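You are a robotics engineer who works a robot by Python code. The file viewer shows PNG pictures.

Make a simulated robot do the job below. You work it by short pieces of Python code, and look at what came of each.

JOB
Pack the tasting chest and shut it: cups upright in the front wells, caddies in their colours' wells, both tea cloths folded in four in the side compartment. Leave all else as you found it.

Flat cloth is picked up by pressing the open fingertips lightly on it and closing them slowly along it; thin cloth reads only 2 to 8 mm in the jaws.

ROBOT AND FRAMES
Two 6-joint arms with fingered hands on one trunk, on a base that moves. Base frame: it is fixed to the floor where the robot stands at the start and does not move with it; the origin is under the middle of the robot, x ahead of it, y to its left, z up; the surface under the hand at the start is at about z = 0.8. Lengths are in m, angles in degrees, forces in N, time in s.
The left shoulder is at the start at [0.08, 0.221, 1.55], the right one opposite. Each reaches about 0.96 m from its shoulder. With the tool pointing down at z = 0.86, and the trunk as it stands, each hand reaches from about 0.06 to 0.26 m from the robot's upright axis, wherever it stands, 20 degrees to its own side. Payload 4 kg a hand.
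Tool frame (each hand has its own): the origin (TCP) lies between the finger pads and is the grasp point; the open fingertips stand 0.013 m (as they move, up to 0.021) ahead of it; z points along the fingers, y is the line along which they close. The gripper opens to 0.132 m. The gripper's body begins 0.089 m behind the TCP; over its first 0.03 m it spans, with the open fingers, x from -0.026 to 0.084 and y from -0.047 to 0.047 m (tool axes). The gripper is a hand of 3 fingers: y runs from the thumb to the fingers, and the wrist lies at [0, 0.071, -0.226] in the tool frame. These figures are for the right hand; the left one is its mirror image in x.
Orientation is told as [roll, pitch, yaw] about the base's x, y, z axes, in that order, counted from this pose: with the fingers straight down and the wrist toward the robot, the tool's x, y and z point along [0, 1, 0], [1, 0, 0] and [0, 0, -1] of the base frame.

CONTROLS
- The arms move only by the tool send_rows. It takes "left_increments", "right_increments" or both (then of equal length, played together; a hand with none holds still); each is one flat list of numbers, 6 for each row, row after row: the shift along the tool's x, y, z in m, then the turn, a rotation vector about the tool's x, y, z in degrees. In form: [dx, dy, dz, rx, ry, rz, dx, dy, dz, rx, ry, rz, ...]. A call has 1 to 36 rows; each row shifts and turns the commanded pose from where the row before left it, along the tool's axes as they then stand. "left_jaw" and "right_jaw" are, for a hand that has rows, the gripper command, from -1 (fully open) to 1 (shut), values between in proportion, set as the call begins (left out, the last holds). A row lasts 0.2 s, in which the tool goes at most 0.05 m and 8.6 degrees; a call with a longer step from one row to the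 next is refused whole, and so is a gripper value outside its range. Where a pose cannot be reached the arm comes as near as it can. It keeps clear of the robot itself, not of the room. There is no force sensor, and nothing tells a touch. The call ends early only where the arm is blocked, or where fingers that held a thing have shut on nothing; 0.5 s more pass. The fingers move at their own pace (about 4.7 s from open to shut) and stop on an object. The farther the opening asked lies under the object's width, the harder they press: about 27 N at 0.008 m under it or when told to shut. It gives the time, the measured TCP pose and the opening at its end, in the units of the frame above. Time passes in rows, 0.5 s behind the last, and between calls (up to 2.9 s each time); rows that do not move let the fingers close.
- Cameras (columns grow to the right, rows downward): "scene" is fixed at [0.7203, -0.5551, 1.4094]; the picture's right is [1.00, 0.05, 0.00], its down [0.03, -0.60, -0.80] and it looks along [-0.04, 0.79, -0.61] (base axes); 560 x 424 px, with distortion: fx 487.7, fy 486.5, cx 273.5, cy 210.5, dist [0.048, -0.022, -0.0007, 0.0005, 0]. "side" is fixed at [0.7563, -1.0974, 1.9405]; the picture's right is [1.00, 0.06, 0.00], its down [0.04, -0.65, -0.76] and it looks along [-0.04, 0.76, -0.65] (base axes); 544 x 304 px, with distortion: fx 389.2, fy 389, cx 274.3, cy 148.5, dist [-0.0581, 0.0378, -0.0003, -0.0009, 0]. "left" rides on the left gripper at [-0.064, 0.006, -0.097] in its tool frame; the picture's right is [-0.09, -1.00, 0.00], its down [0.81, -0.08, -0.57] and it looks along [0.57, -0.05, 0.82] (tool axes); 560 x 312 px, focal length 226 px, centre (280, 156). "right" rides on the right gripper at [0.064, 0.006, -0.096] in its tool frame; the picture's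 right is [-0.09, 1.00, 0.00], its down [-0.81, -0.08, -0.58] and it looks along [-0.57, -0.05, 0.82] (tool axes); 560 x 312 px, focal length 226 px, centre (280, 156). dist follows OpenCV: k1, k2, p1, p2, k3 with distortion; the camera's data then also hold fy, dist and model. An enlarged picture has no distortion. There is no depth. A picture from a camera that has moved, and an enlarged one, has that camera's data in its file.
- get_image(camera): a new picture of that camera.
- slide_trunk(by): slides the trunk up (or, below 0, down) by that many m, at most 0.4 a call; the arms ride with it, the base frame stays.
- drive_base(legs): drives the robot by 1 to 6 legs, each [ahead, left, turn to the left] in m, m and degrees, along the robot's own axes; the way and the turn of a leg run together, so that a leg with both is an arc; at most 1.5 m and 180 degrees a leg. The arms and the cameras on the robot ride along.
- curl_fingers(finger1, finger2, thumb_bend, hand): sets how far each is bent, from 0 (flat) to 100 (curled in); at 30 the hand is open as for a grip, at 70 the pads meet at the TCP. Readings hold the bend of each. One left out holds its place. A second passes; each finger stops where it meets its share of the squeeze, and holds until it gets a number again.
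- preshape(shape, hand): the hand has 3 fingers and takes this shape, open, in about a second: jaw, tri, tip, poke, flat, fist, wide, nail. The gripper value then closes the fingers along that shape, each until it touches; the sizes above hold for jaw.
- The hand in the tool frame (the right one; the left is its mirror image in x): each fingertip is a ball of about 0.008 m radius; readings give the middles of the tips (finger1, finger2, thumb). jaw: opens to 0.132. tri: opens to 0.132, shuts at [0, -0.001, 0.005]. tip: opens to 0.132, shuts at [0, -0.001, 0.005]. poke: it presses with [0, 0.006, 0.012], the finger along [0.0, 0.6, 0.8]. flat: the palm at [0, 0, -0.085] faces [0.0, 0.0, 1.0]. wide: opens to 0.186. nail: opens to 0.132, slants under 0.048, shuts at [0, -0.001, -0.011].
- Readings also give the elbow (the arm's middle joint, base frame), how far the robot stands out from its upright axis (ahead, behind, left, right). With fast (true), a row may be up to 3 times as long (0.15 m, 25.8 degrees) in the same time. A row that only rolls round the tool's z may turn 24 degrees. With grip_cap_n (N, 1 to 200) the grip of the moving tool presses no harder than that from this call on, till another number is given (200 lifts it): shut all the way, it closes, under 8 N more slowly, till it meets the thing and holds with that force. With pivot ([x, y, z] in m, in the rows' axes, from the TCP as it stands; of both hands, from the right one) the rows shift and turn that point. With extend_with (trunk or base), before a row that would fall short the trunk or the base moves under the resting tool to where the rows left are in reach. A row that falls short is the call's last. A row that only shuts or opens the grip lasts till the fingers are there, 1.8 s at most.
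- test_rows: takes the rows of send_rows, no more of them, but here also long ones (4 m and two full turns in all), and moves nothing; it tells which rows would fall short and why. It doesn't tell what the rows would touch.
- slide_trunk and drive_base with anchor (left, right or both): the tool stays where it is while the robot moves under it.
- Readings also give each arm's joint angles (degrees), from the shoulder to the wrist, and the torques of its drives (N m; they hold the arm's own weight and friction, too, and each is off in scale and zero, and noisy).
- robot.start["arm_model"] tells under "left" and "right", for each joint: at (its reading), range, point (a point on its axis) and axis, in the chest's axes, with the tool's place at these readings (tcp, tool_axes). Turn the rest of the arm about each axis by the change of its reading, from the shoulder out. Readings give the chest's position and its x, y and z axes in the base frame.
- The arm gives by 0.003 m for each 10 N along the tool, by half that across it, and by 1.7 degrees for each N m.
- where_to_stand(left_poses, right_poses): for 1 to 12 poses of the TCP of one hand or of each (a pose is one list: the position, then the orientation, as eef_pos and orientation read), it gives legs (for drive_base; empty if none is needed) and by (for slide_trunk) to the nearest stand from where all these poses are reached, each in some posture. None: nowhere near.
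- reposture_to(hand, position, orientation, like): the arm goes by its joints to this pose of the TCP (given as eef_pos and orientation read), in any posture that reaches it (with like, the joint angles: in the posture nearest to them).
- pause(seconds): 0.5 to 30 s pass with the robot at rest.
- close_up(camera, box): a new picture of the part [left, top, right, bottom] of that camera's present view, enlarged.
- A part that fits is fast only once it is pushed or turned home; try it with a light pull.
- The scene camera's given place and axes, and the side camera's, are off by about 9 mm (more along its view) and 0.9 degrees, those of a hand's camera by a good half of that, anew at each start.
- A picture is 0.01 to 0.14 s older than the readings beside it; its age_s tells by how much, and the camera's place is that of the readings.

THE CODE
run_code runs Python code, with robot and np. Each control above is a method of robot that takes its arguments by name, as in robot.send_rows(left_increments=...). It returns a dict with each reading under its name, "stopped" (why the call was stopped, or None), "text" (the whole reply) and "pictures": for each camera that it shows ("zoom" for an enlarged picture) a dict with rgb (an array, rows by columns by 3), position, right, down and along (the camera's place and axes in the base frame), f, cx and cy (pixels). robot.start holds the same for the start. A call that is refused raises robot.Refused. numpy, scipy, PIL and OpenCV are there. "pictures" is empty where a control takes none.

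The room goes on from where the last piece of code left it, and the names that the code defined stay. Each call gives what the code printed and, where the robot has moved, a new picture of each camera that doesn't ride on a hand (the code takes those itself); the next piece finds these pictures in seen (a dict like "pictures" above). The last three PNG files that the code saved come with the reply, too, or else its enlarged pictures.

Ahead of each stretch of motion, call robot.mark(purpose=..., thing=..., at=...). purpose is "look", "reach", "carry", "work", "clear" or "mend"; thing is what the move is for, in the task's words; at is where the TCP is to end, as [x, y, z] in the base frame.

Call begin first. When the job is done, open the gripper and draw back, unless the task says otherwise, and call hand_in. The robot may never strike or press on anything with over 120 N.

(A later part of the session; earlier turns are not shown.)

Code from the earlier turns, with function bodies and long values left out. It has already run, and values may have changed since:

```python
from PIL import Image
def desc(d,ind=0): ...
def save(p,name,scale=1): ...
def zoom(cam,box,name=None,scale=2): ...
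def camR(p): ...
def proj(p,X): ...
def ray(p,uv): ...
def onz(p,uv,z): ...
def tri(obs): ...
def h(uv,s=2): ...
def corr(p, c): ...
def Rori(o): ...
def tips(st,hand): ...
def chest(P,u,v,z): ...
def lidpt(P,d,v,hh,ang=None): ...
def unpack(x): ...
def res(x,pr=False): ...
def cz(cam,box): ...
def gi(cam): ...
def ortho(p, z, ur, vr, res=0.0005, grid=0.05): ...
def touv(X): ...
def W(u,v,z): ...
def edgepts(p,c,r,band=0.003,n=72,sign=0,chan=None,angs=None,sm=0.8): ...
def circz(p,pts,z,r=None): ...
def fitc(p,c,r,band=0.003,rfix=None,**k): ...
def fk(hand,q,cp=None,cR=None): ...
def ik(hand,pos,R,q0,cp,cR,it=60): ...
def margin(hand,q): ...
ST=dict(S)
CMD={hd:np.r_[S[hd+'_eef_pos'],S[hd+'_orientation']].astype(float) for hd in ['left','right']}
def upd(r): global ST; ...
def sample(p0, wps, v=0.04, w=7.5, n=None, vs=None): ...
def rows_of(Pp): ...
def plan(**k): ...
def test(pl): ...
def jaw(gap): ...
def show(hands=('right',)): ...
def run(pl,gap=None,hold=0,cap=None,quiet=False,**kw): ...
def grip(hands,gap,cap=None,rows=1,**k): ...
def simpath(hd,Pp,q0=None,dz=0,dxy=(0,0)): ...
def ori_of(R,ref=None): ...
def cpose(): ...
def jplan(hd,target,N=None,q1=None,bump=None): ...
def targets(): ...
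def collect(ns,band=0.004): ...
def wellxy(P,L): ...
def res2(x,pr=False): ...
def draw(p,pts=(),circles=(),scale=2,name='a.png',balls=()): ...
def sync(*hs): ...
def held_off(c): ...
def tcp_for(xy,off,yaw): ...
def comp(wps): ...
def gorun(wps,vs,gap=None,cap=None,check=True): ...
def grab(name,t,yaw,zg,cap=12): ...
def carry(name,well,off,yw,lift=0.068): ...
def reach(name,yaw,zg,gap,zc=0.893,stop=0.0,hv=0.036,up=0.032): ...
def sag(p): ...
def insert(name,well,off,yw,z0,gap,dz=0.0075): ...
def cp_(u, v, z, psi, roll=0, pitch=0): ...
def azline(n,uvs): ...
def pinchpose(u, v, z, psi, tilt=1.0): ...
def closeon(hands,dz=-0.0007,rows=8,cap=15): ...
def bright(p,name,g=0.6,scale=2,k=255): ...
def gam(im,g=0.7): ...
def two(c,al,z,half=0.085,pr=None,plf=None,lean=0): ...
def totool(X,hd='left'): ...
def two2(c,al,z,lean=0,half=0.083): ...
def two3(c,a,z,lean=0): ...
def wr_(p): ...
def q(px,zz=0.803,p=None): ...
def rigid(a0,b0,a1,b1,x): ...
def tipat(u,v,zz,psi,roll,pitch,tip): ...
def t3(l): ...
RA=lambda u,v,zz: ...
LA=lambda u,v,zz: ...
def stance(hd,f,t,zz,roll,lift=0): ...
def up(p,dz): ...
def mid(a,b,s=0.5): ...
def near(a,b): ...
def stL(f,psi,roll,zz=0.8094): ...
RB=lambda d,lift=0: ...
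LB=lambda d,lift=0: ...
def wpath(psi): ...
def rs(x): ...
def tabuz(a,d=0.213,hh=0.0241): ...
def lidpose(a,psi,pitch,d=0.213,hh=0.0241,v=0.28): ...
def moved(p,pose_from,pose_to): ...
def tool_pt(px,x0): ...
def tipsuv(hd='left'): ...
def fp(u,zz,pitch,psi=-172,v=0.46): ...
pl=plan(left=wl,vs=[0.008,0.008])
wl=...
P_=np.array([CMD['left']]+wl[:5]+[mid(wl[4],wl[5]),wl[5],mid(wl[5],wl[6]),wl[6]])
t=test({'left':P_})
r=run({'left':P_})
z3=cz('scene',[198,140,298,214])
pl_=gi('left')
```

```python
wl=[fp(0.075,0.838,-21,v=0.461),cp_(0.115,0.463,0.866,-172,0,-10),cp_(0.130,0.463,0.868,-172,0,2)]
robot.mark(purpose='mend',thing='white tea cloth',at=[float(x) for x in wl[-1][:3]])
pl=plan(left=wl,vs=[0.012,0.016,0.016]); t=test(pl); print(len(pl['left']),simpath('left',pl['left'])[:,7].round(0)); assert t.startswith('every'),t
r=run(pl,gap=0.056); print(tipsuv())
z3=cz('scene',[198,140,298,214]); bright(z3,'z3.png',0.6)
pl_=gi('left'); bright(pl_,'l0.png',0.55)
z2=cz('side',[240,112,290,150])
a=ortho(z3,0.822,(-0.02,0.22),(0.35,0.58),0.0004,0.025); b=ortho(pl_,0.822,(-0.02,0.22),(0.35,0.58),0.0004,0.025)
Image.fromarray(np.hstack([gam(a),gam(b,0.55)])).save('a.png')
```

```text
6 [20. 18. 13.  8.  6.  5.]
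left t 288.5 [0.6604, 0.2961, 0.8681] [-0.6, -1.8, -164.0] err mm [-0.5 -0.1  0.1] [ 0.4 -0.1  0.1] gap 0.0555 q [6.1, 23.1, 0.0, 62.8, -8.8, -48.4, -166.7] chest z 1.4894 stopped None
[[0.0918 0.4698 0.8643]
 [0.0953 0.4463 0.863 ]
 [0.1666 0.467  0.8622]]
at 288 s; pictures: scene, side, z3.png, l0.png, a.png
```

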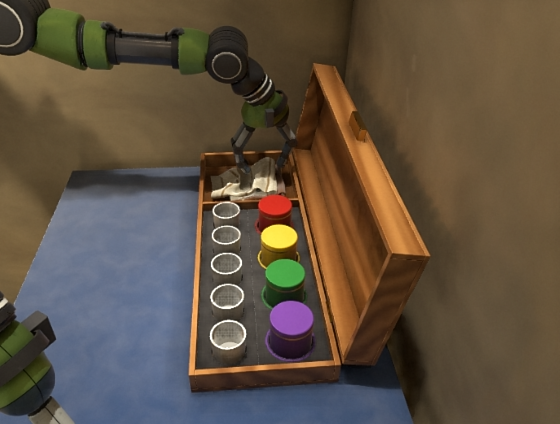

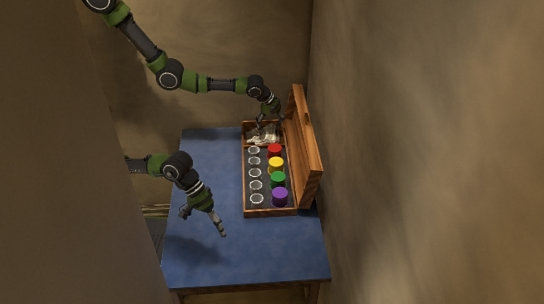

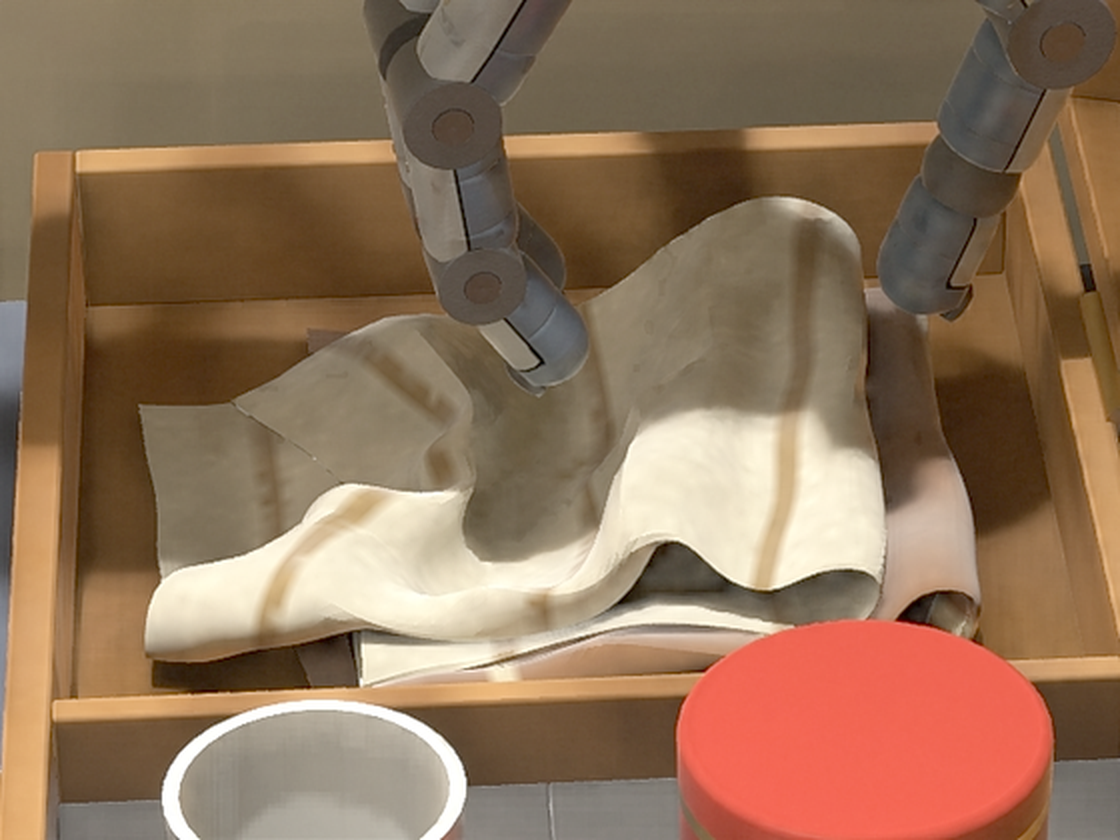

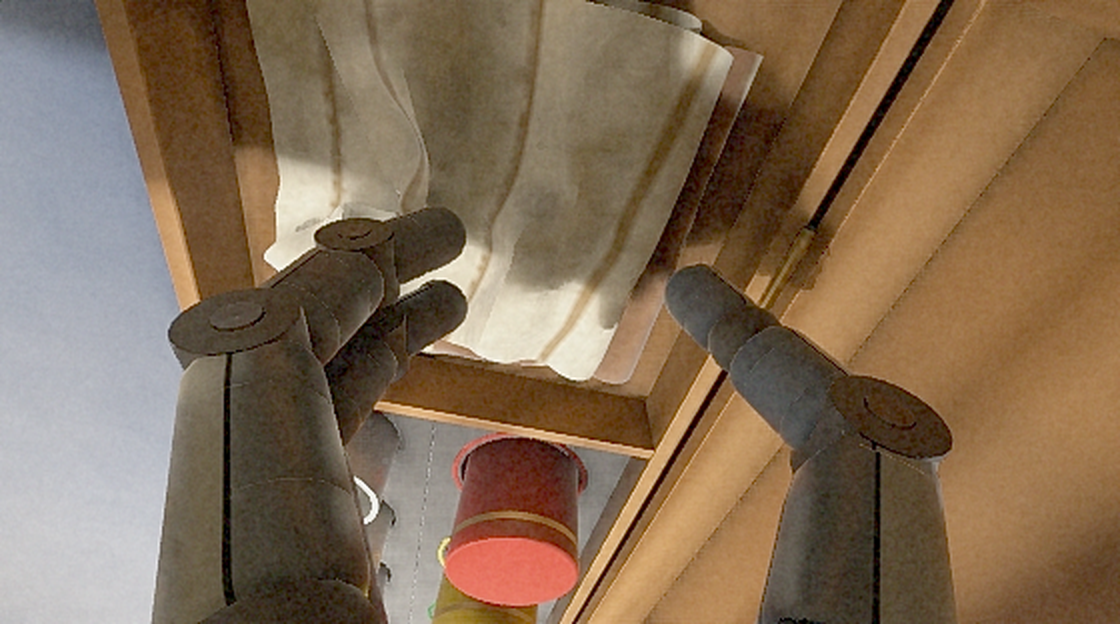

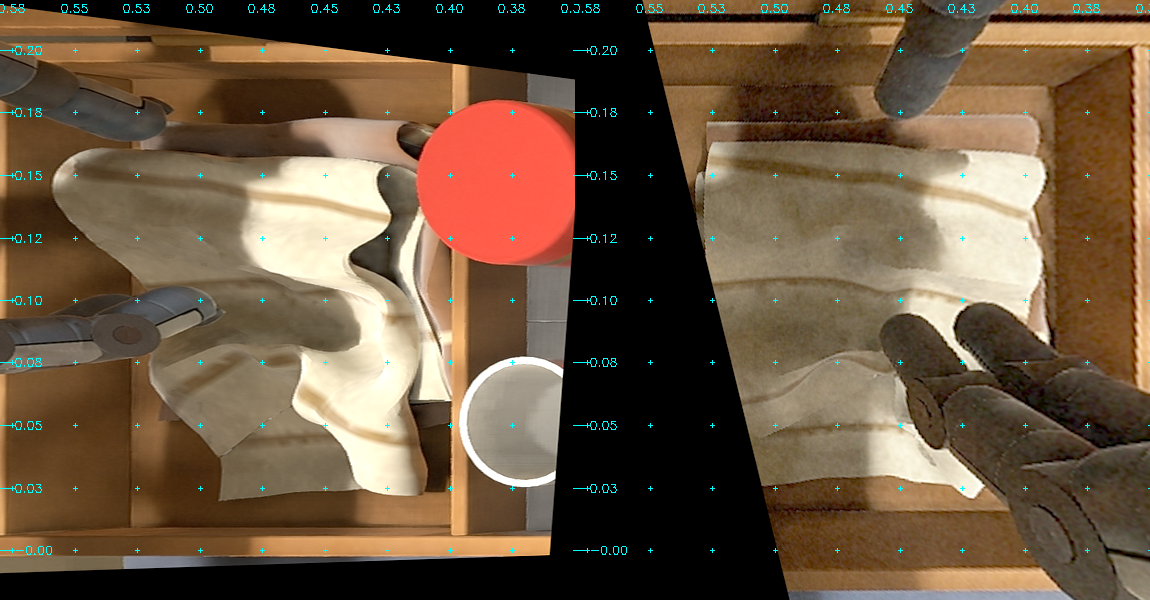

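```python
thJ=np.array([0.0005,-0.037,0.0045])
G=tipat(0.1665,0.463,0.8315,-172,0,1.0,thJ)
robot.mark(purpose='mend',thing='white tea cloth',at=[float(x) for x in G[:3]])
c=CMD['left'].copy(); G=near(c,G)
P_=np.array([c,mid(c,G,0.4),mid(c,G,0.8),G]); t=test({'left':P_}); assert t.startswith('every'),t
r=run({'left':P_}); print(tipsuv())
G1=near(G,tipat(0.1655,0.463,0.8325,-172,0,1.0,[0,-0.009,0.004]))
P_=np.array([G+(G1-G)*s for s in np.linspace(0,1,10)]+[G1]*2); t=test({'left':P_}); assert t.startswith('every'),t
r=run({'left':P_},gap=0.0,cap=18); print(tipsuv(),ST['left_bend'])
z3=cz('scene',[198,140,298,214]); bright(z3,'z3.png',0.6)
pl_=gi('left'); bright(pl_,'l0.png',0.55)
a=ortho(z3,0.818,(-0.02,0.22),(0.35,0.58),0.0004,0.025); b=ortho(pl_,0.818,(-0.02,0.22),(0.35,0.58),0.0004,0.025)
Image.fromarray(np.hstack([gam(a),gam(b,0.55)])).save('a.png')
```

```text
left t 289.5 [0.6612, 0.2912, 0.8362] [-0.5, -1.0, -164.1] err mm [-0.2 -0.3 -0.4] [0.3 0.1 0. ] gap 0.0555 q [5.6, 24.1, 0.0, 55.7, -10.3, -41.7, -164.4] chest z 1.4894 stopped None
[[0.092  0.4649 0.8318]
 [0.0955 0.4414 0.8306]
 [0.1668 0.4619 0.8308]]
left t 292.5 [0.6872, 0.2986, 0.8367] [-0.4, -1.0, -164.0] err mm [-0.3  0.   0. ] [0.2 0.1 0.1] gap 0.0 q [6.1, 30.2, 0.0, 45.9, -10.7, -37.9, -164.1] chest z 1.4894 stopped None
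[[0.1486 0.4728 0.8295]
 [0.1519 0.4497 0.8299]
 [0.1663 0.4631 0.8315]] [70.0, 70.0, 70.0]
at 293 s; pictures: scene, side, z3.png, l0.png, a.png
```

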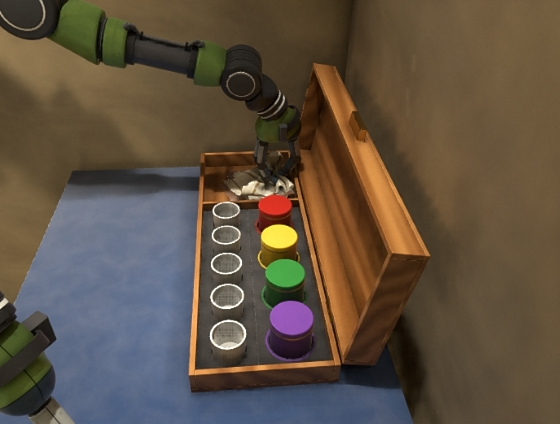

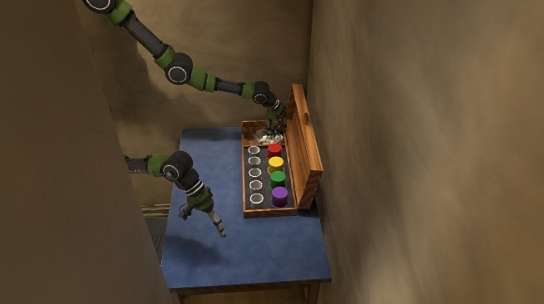

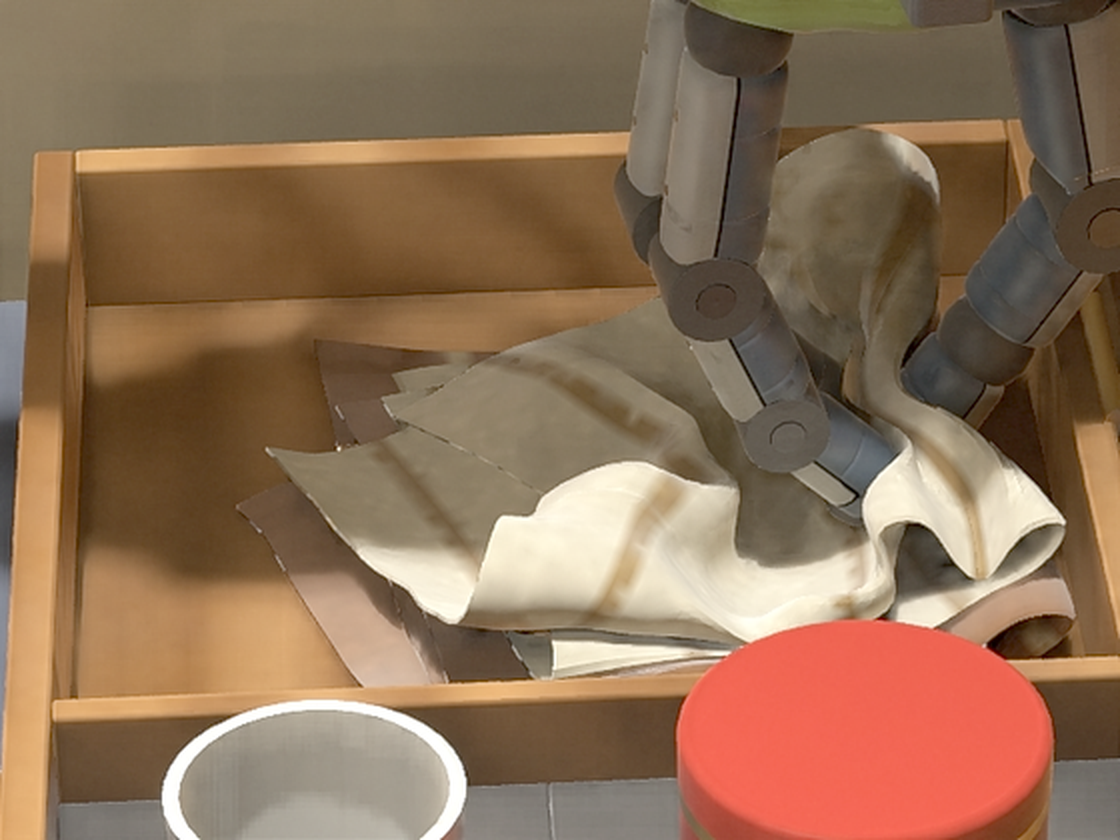

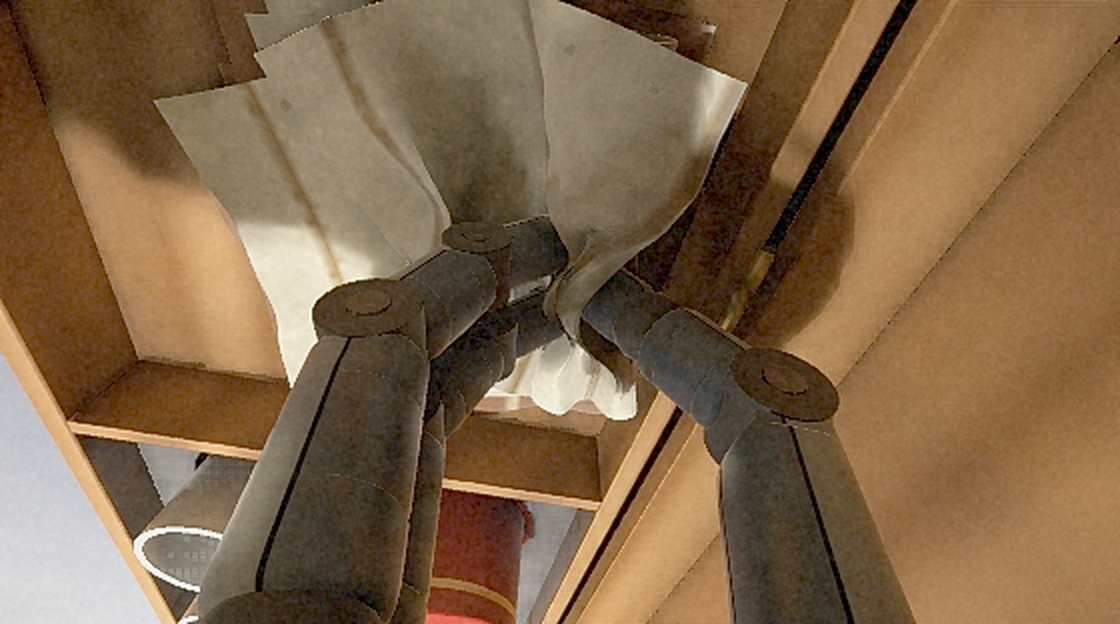

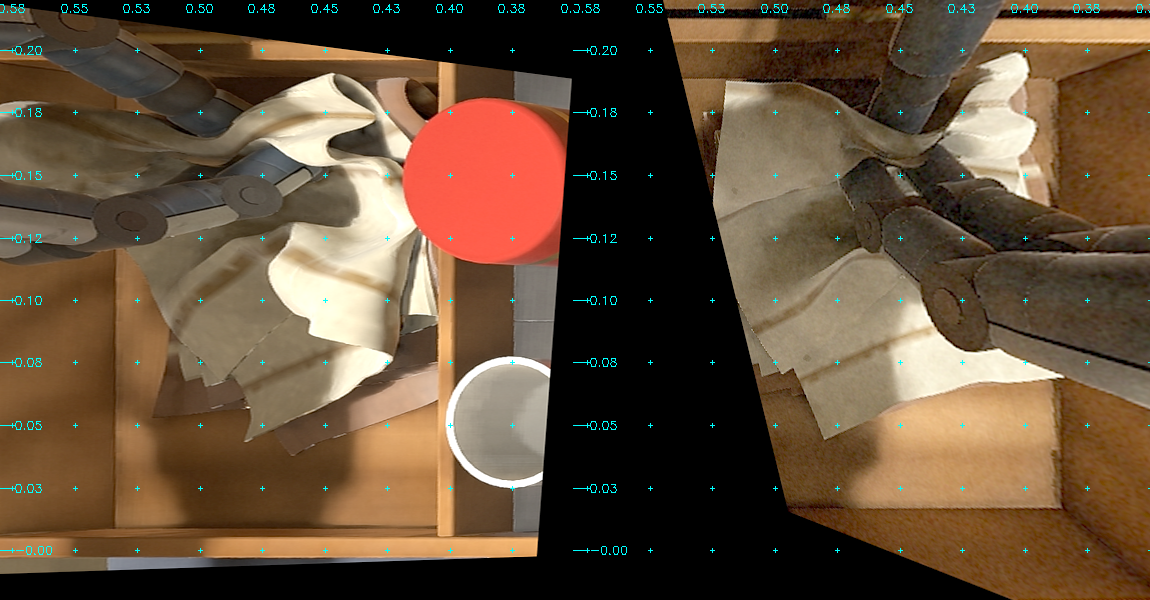

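```python
Pa=cp_(0.137,0.465,0.836,-174,0,12)
robot.mark(purpose='carry',thing='white tea cloth',at=[float(x) for x in Pa[:3]])
pl=plan(left=[Pa],n=5); t=test(pl); print(simpath('left',pl['left'])[:,[3,7]].round(0).T); assert t.startswith('every'),t
r=run(pl)
z3=cz('scene',[198,140,298,214]); bright(z3,'z3.png',0.6)
pl_=gi('left'); bright(pl_,'l0.png',0.55)
```

```text
[[43. 42. 40. 38. 35. 32.]
 [ 8.  7.  5.  4.  3.  2.]]
left t 294.6 [0.6672, 0.299, 0.836] [-1.4, -11.9, -165.9] err mm [-0.4 -0.1  0. ] [ 0.1 -0.   0.1] gap 0.0 q [6.8, 36.1, 0.0, 37.0, -6.4, -45.3, -170.0] chest z 1.4894 stopped None
at 295 s; pictures: scene, side, z3.png, l0.png
```

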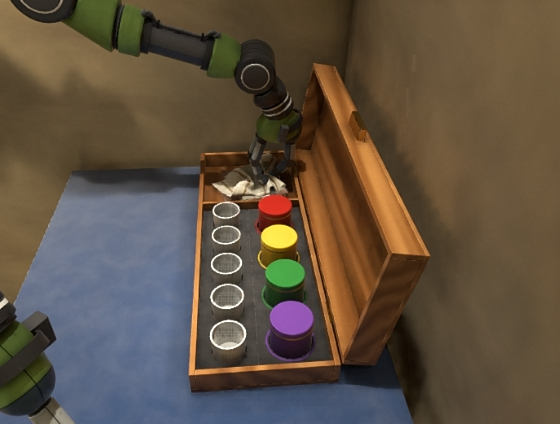

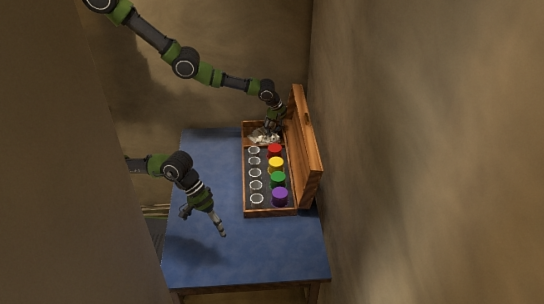

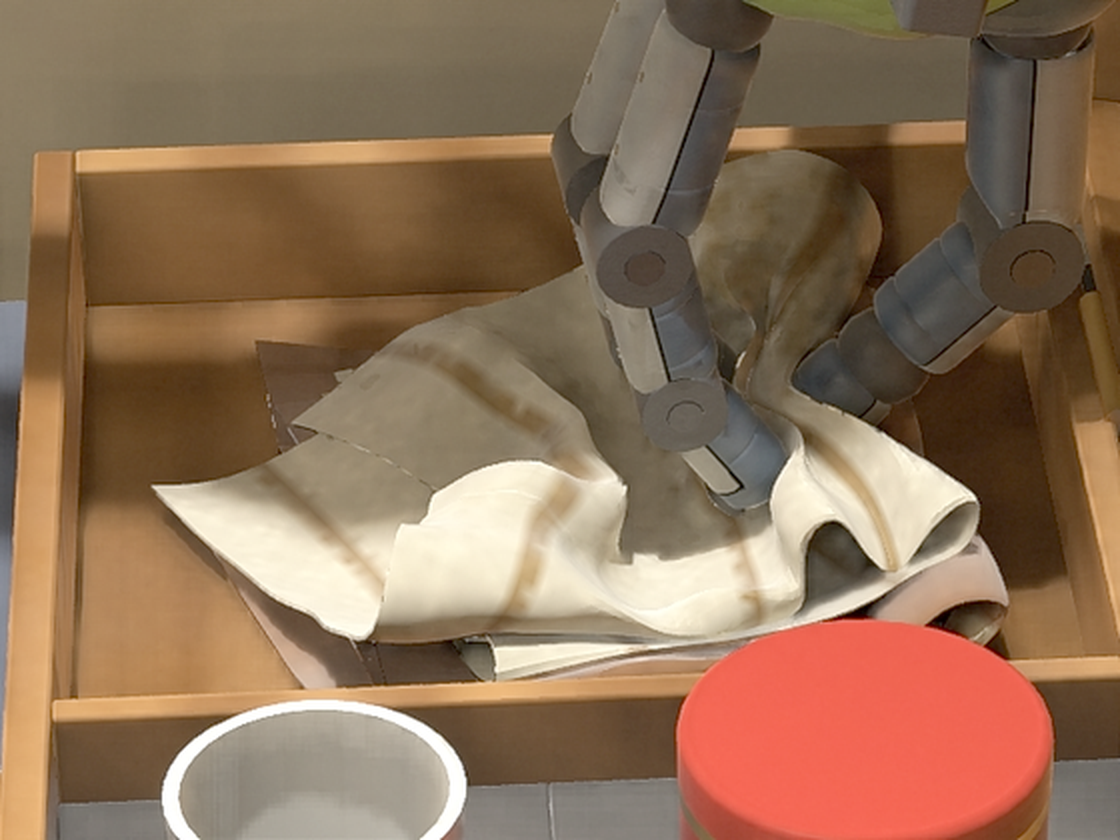

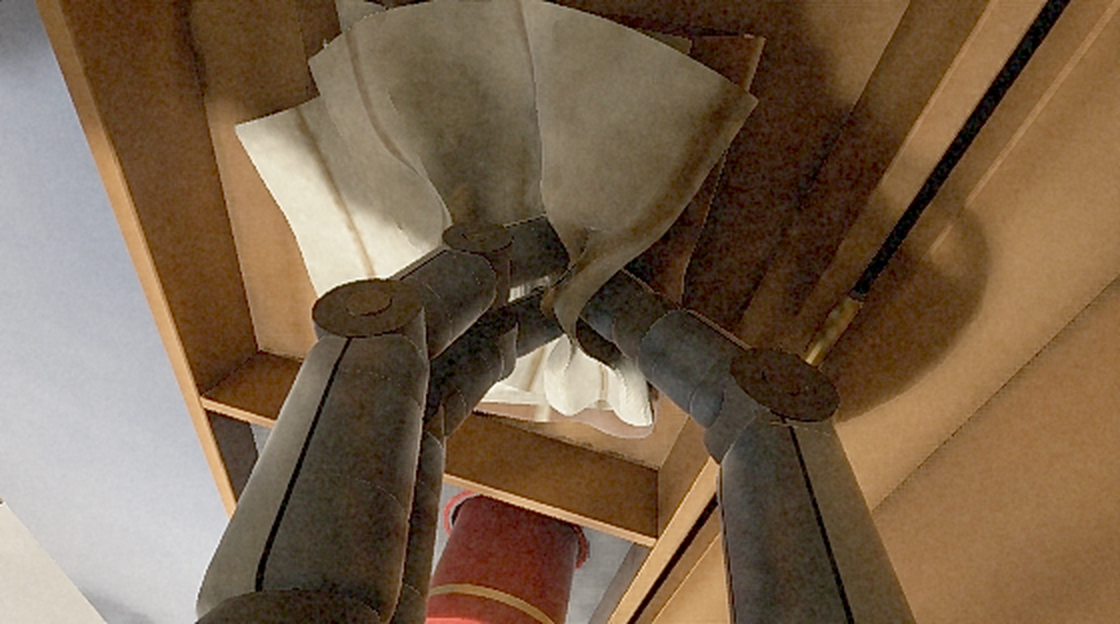

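```python
wl=[cp_(0.143,0.465,0.838,-173.5,0,8),cp_(0.151,0.465,0.843,-173,0,2),cp_(0.152,0.465,0.862,-172,0,-2),cp_(0.145,0.462,0.895,-171,0,-4)]
robot.mark(purpose='clear',thing='white tea cloth',at=[float(x) for x in wl[-1][:3]])
pl=plan(left=wl,vs=[0.003,0.003,0.009,0.018]); t=test(pl); print(simpath('left',pl['left'])[:,[3,7]].round(0).T); assert t.startswith('every'),t
r=run(pl,gap=0.04); print(tipsuv())
z3=cz('scene',[198,140,298,214]); bright(z3,'z3.png',0.6)
pl_=gi('left'); bright(pl_,'l0.png',0.55)
a=ortho(z3,0.818,(-0.02,0.22),(0.35,0.58),0.0004,0.025); b=ortho(pl_,0.818,(-0.02,0.22),(0.35,0.58),0.0004,0.025)
Image.fromarray(np.hstack([gam(a),gam(b,0.55)])).save('a.png')
```

```text
[[32. 35. 38. 40. 42. 45. 48. 53. 57. 63. 67.]
 [ 2.  2.  3.  3.  4.  4.  5.  6.  6.  7.  7.]]
left t 297.3 [0.6756, 0.2973, 0.8948] [0.4, 3.8, -163.2] err mm [-0.3  0.1 -0.2] [ 0.2  0.2 -0.1] gap 0.0406 q [6.0, 21.3, 0.0, 68.9, -9.8, -47.1, -165.2] chest z 1.4894 stopped None
[[0.115  0.4693 0.8875]
 [0.1199 0.4463 0.888 ]
 [0.1732 0.467  0.8928]]
at 297 s; pictures: scene, side, z3.png, l0.png, a.png
```

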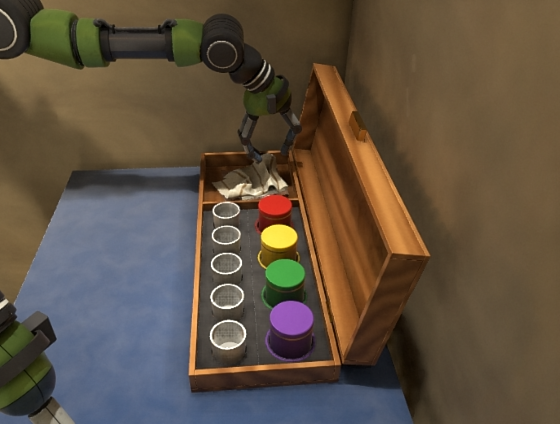

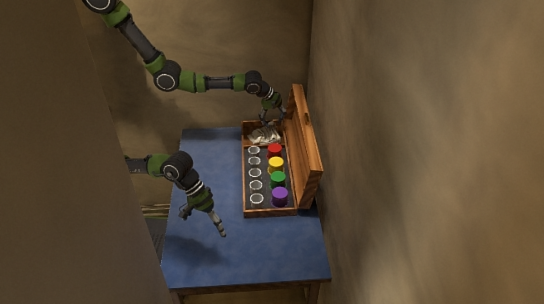

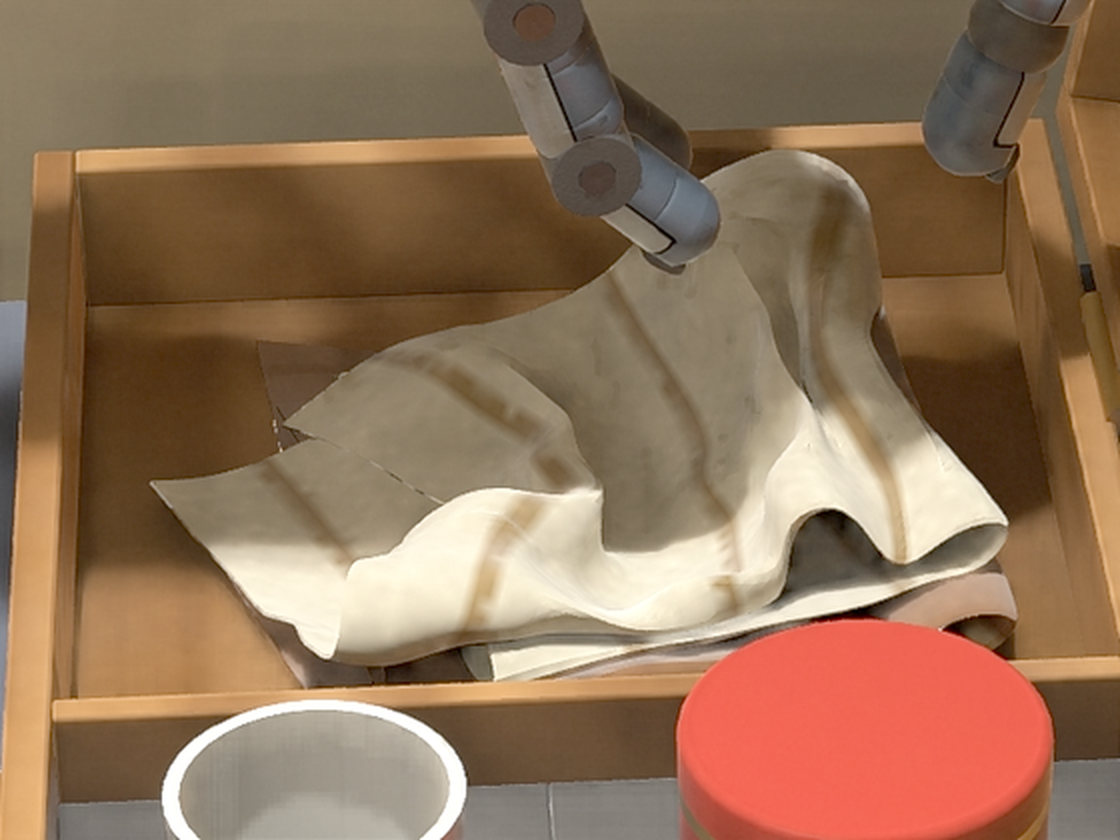

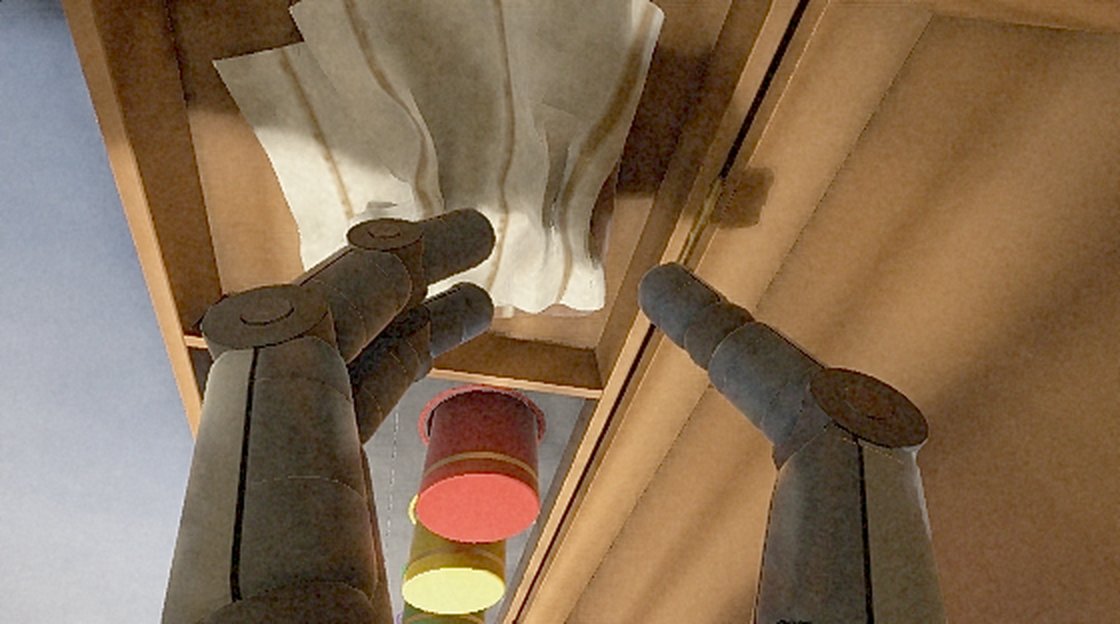

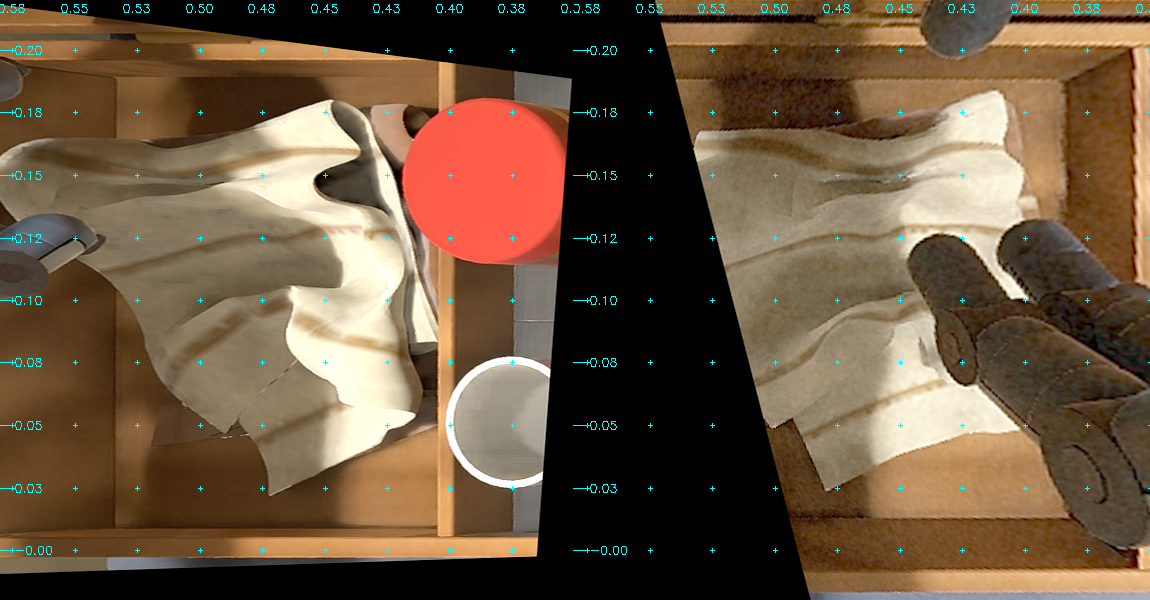

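```python
gS=0.115; fS=np.array([-0.012,gS/2+0.008,0.0053]); thS=np.array([0,-(gS/2+0.009),0.004]); nS=np.array([0.012,gS/2+0.008,0.0053])
SP=lambda u,v,zz,pitch=-23: tipat(u,v,zz,-176,-3,pitch,fS)
for p_ in (SP(0.038,0.45,0.8145),SP(0.046,0.482,0.8145)):
    print([np.round(np.r_[touv(X),X[2]],4).tolist() for X in [p_[:3]+Rori(p_[3:])@t for t in (fS,nS,thS,[-0.012,0.063,-0.022],[-0.012,0.058,-0.056])]])
wl=[cp_(0.125,0.455,0.893,-173,-1,-12),SP(0.04,0.45,0.852,-21),SP(0.038,0.45,0.832)]
pl=plan(left=wl,n=11); t=test(pl); print(t); print(simpath('left',np.vstack([pl['left'],[SP(0.038,0.45,0.8145),SP(0.046,0.482,0.8145)]]))[:,4:].round(0).T)
z3=cz('scene',[205,165,255,205]); bright(z3,'z3.png',0.5)
```

```text
[[0.038, 0.45, 0.8145], [0.0391, 0.4261, 0.8163], [0.1594, 0.4473, 0.8676], [0.0296, 0.4516, 0.8406], [0.021, 0.4537, 0.8737]]
[[0.046, 0.482, 0.8145], [0.0471, 0.4581, 0.8163], [0.1674, 0.4793, 0.8676], [0.0376, 0.4836, 0.8406], [0.029, 0.4857, 0.8737]]
every row is in reach
left fingertips at the last pose, as now bent (base frame): [[0.605, 0.278, 0.847], [0.609, 0.254, 0.849], [0.658, 0.277, 0.871]]
[[ -10.  -10.   -9.   -9.   -9.   -8.   -7.   -6.   -6.   -5.   -6.   -7.   -8.    5.]
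 [ -46.  -45.  -44.  -42.  -40.  -38.  -35.  -32.  -29.  -27.  -23.  -21.  -18.  -18.]
 [-165. -165. -165. -166. -166. -166. -167. -168. -169. -169. -168. -167. -166. -172.]
 [   7.    7.    7.    6.    6.    6.    5.    4.    3.    3.    4.    5.    6.    0.]
 [   0.    0.    0.    0.    0.    0.    0.    0.    0.    0.    0.    0.    0.   46.]]
at 297 s; pictures: scene, side, z3.png
```

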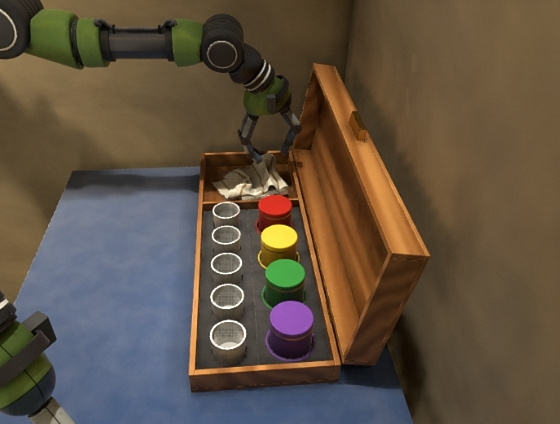

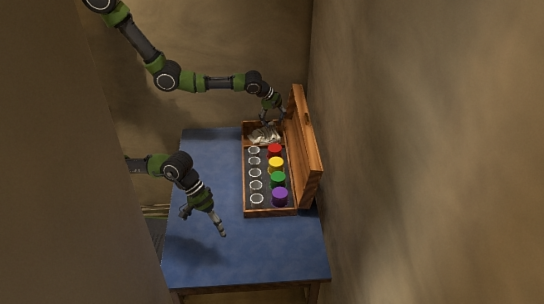

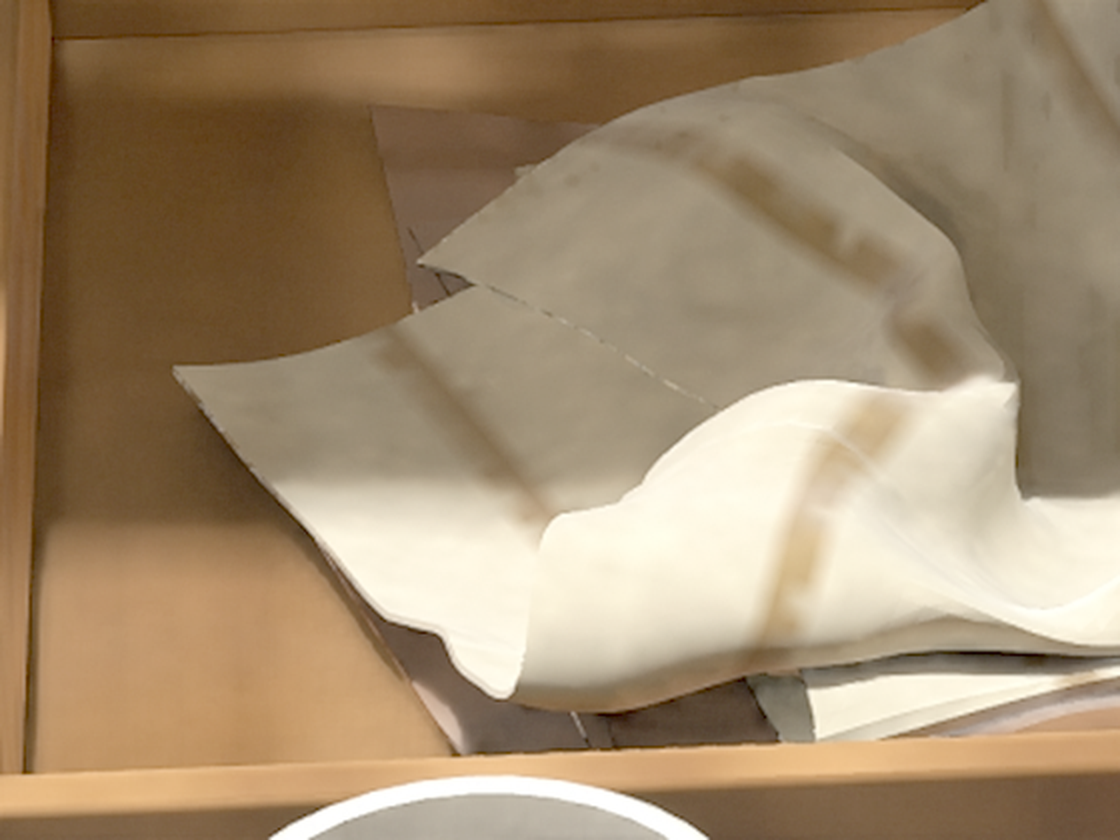

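```python
SP=lambda u,v,zz,pitch=-23,psi=-174,roll=-3: tipat(u,v,zz,psi,roll,pitch,fS)
wl=[cp_(0.125,0.455,0.893,-172,-1,-12),SP(0.04,0.45,0.852,-21),SP(0.038,0.45,0.832)]
pl=plan(left=wl,n=12)
S0=SP(0.038,0.450,0.8142); S1=near(S0,SP(0.046,0.482,0.8145,-23,-166,-4))
P2=np.array([wl[-1],SP(0.038,0.45,0.821),S0,S0]+[S0+(S1-S0)*s for s in (0.1,0.27,0.45,0.63,0.81,0.94,1)])
s=simpath('left',np.vstack([pl['left'],P2])); print(s[:,7].round(0),s[:,8].max())
t=test({'left':np.vstack([pl['left'],P2[1:]])}); assert t.startswith('every'),t
robot.mark(purpose='mend',thing='tea cloths',at=[float(x) for x in S1[:3]])
r=run(pl,gap=gS); print(tipsuv())
pl_=gi('left'); bright(pl_,'l0.png',0.55)
```

```text
[ 7.  7.  7.  8.  8.  8.  8.  7.  7.  7.  7.  8. 10. 10. 11. 11. 11. 12. 12. 13. 14. 14. 15. 15.] 0.15540937473350858
left t 300.1 [0.6307, 0.2735, 0.8635] [5.4, 22.7, -165.7] err mm [ 0.1 -0.5  0.4] [ 0.1 -0.1 -0. ] gap 0.1153 q [5.2, 3.6, 0.0, 80.4, -11.0, -21.4, -162.0] chest z 1.4894 stopped None
[[0.0389 0.4497 0.8324]
 [0.0401 0.4254 0.8347]
 [0.1606 0.4516 0.8855]]
at 300 s; pictures: scene, side, l0.png
```

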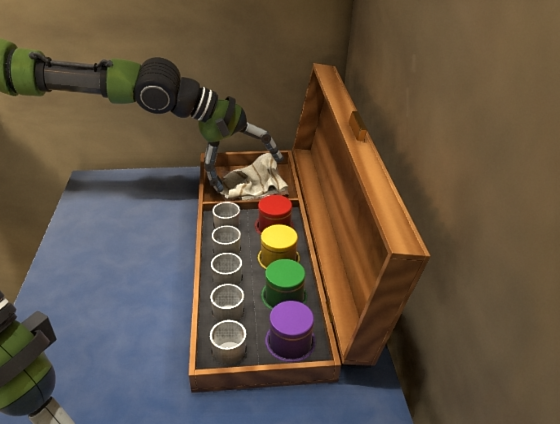

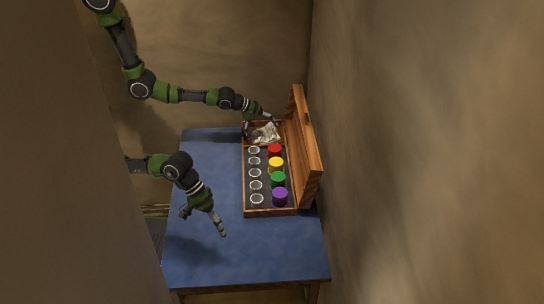

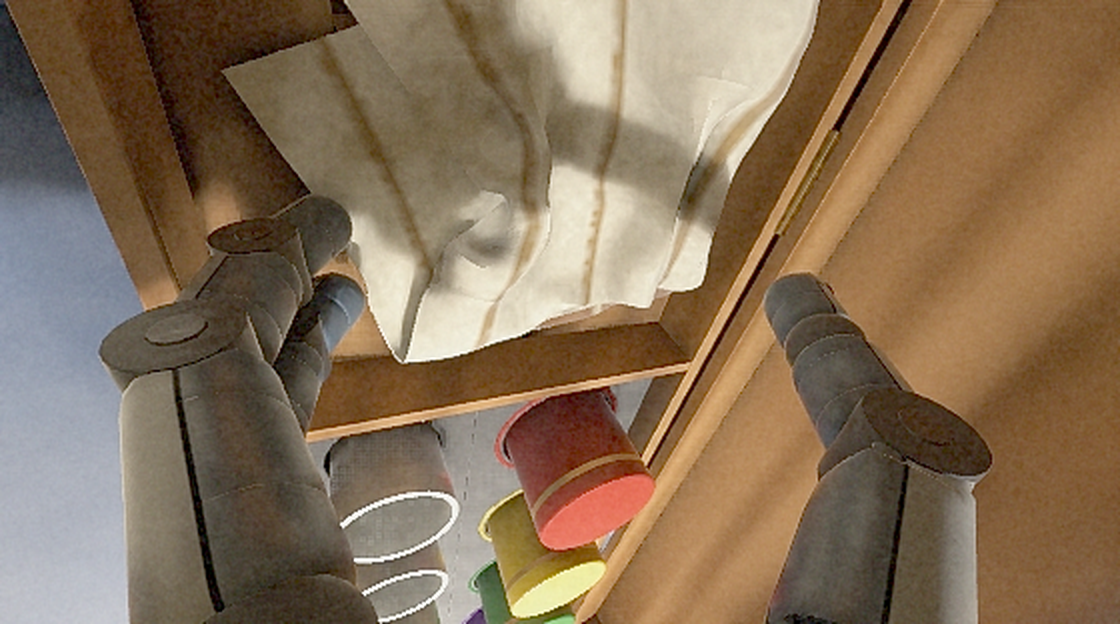

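```python
S0=SP(0.0415,0.456,0.8142); S1=near(S0,SP(0.049,0.487,0.8148,-23,-166,-4))
P2=np.array([CMD['left'],SP(0.0415,0.455,0.823),SP(0.0415,0.456,0.8165),S0]+[S0+(S1-S0)*s for s in (0.08,0.25,0.44,0.63,0.81,0.94,1)])
t=test({'left':P2}); assert t.startswith('every'),t
robot.mark(purpose='mend',thing='tea cloths',at=[float(x) for x in S1[:3]])
r=run({'left':P2}); print(tipsuv())
z3=cz('scene',[198,140,298,214]); bright(z3,'z3.png',0.6)
pl_=gi('left'); bright(pl_,'l0.png',0.5)
a=ortho(z3,0.814,(-0.02,0.22),(0.35,0.58),0.0004,0.025); b=ortho(pl_,0.814,(-0.02,0.22),(0.35,0.58),0.0004,0.025)
Image.fromarray(np.hstack([gam(a),gam(b,0.5)])).save('a.png')
```

```text
left t 302.7 [0.6354, 0.3207, 0.8482] [9.8, 21.0, -157.0] err mm [-0.1 -0.8  2.8] [-0.2  0.3  0.1] gap 0.1159 q [11.0, 6.5, 0.0, 74.6, -9.1, -19.7, -159.3] chest z 1.4894 stopped None
[[0.0485 0.4863 0.8177]
 [0.0537 0.4625 0.8221]
 [0.1706 0.5072 0.8683]]
at 303 s; pictures: scene, side, z3.png, l0.png, a.png
```

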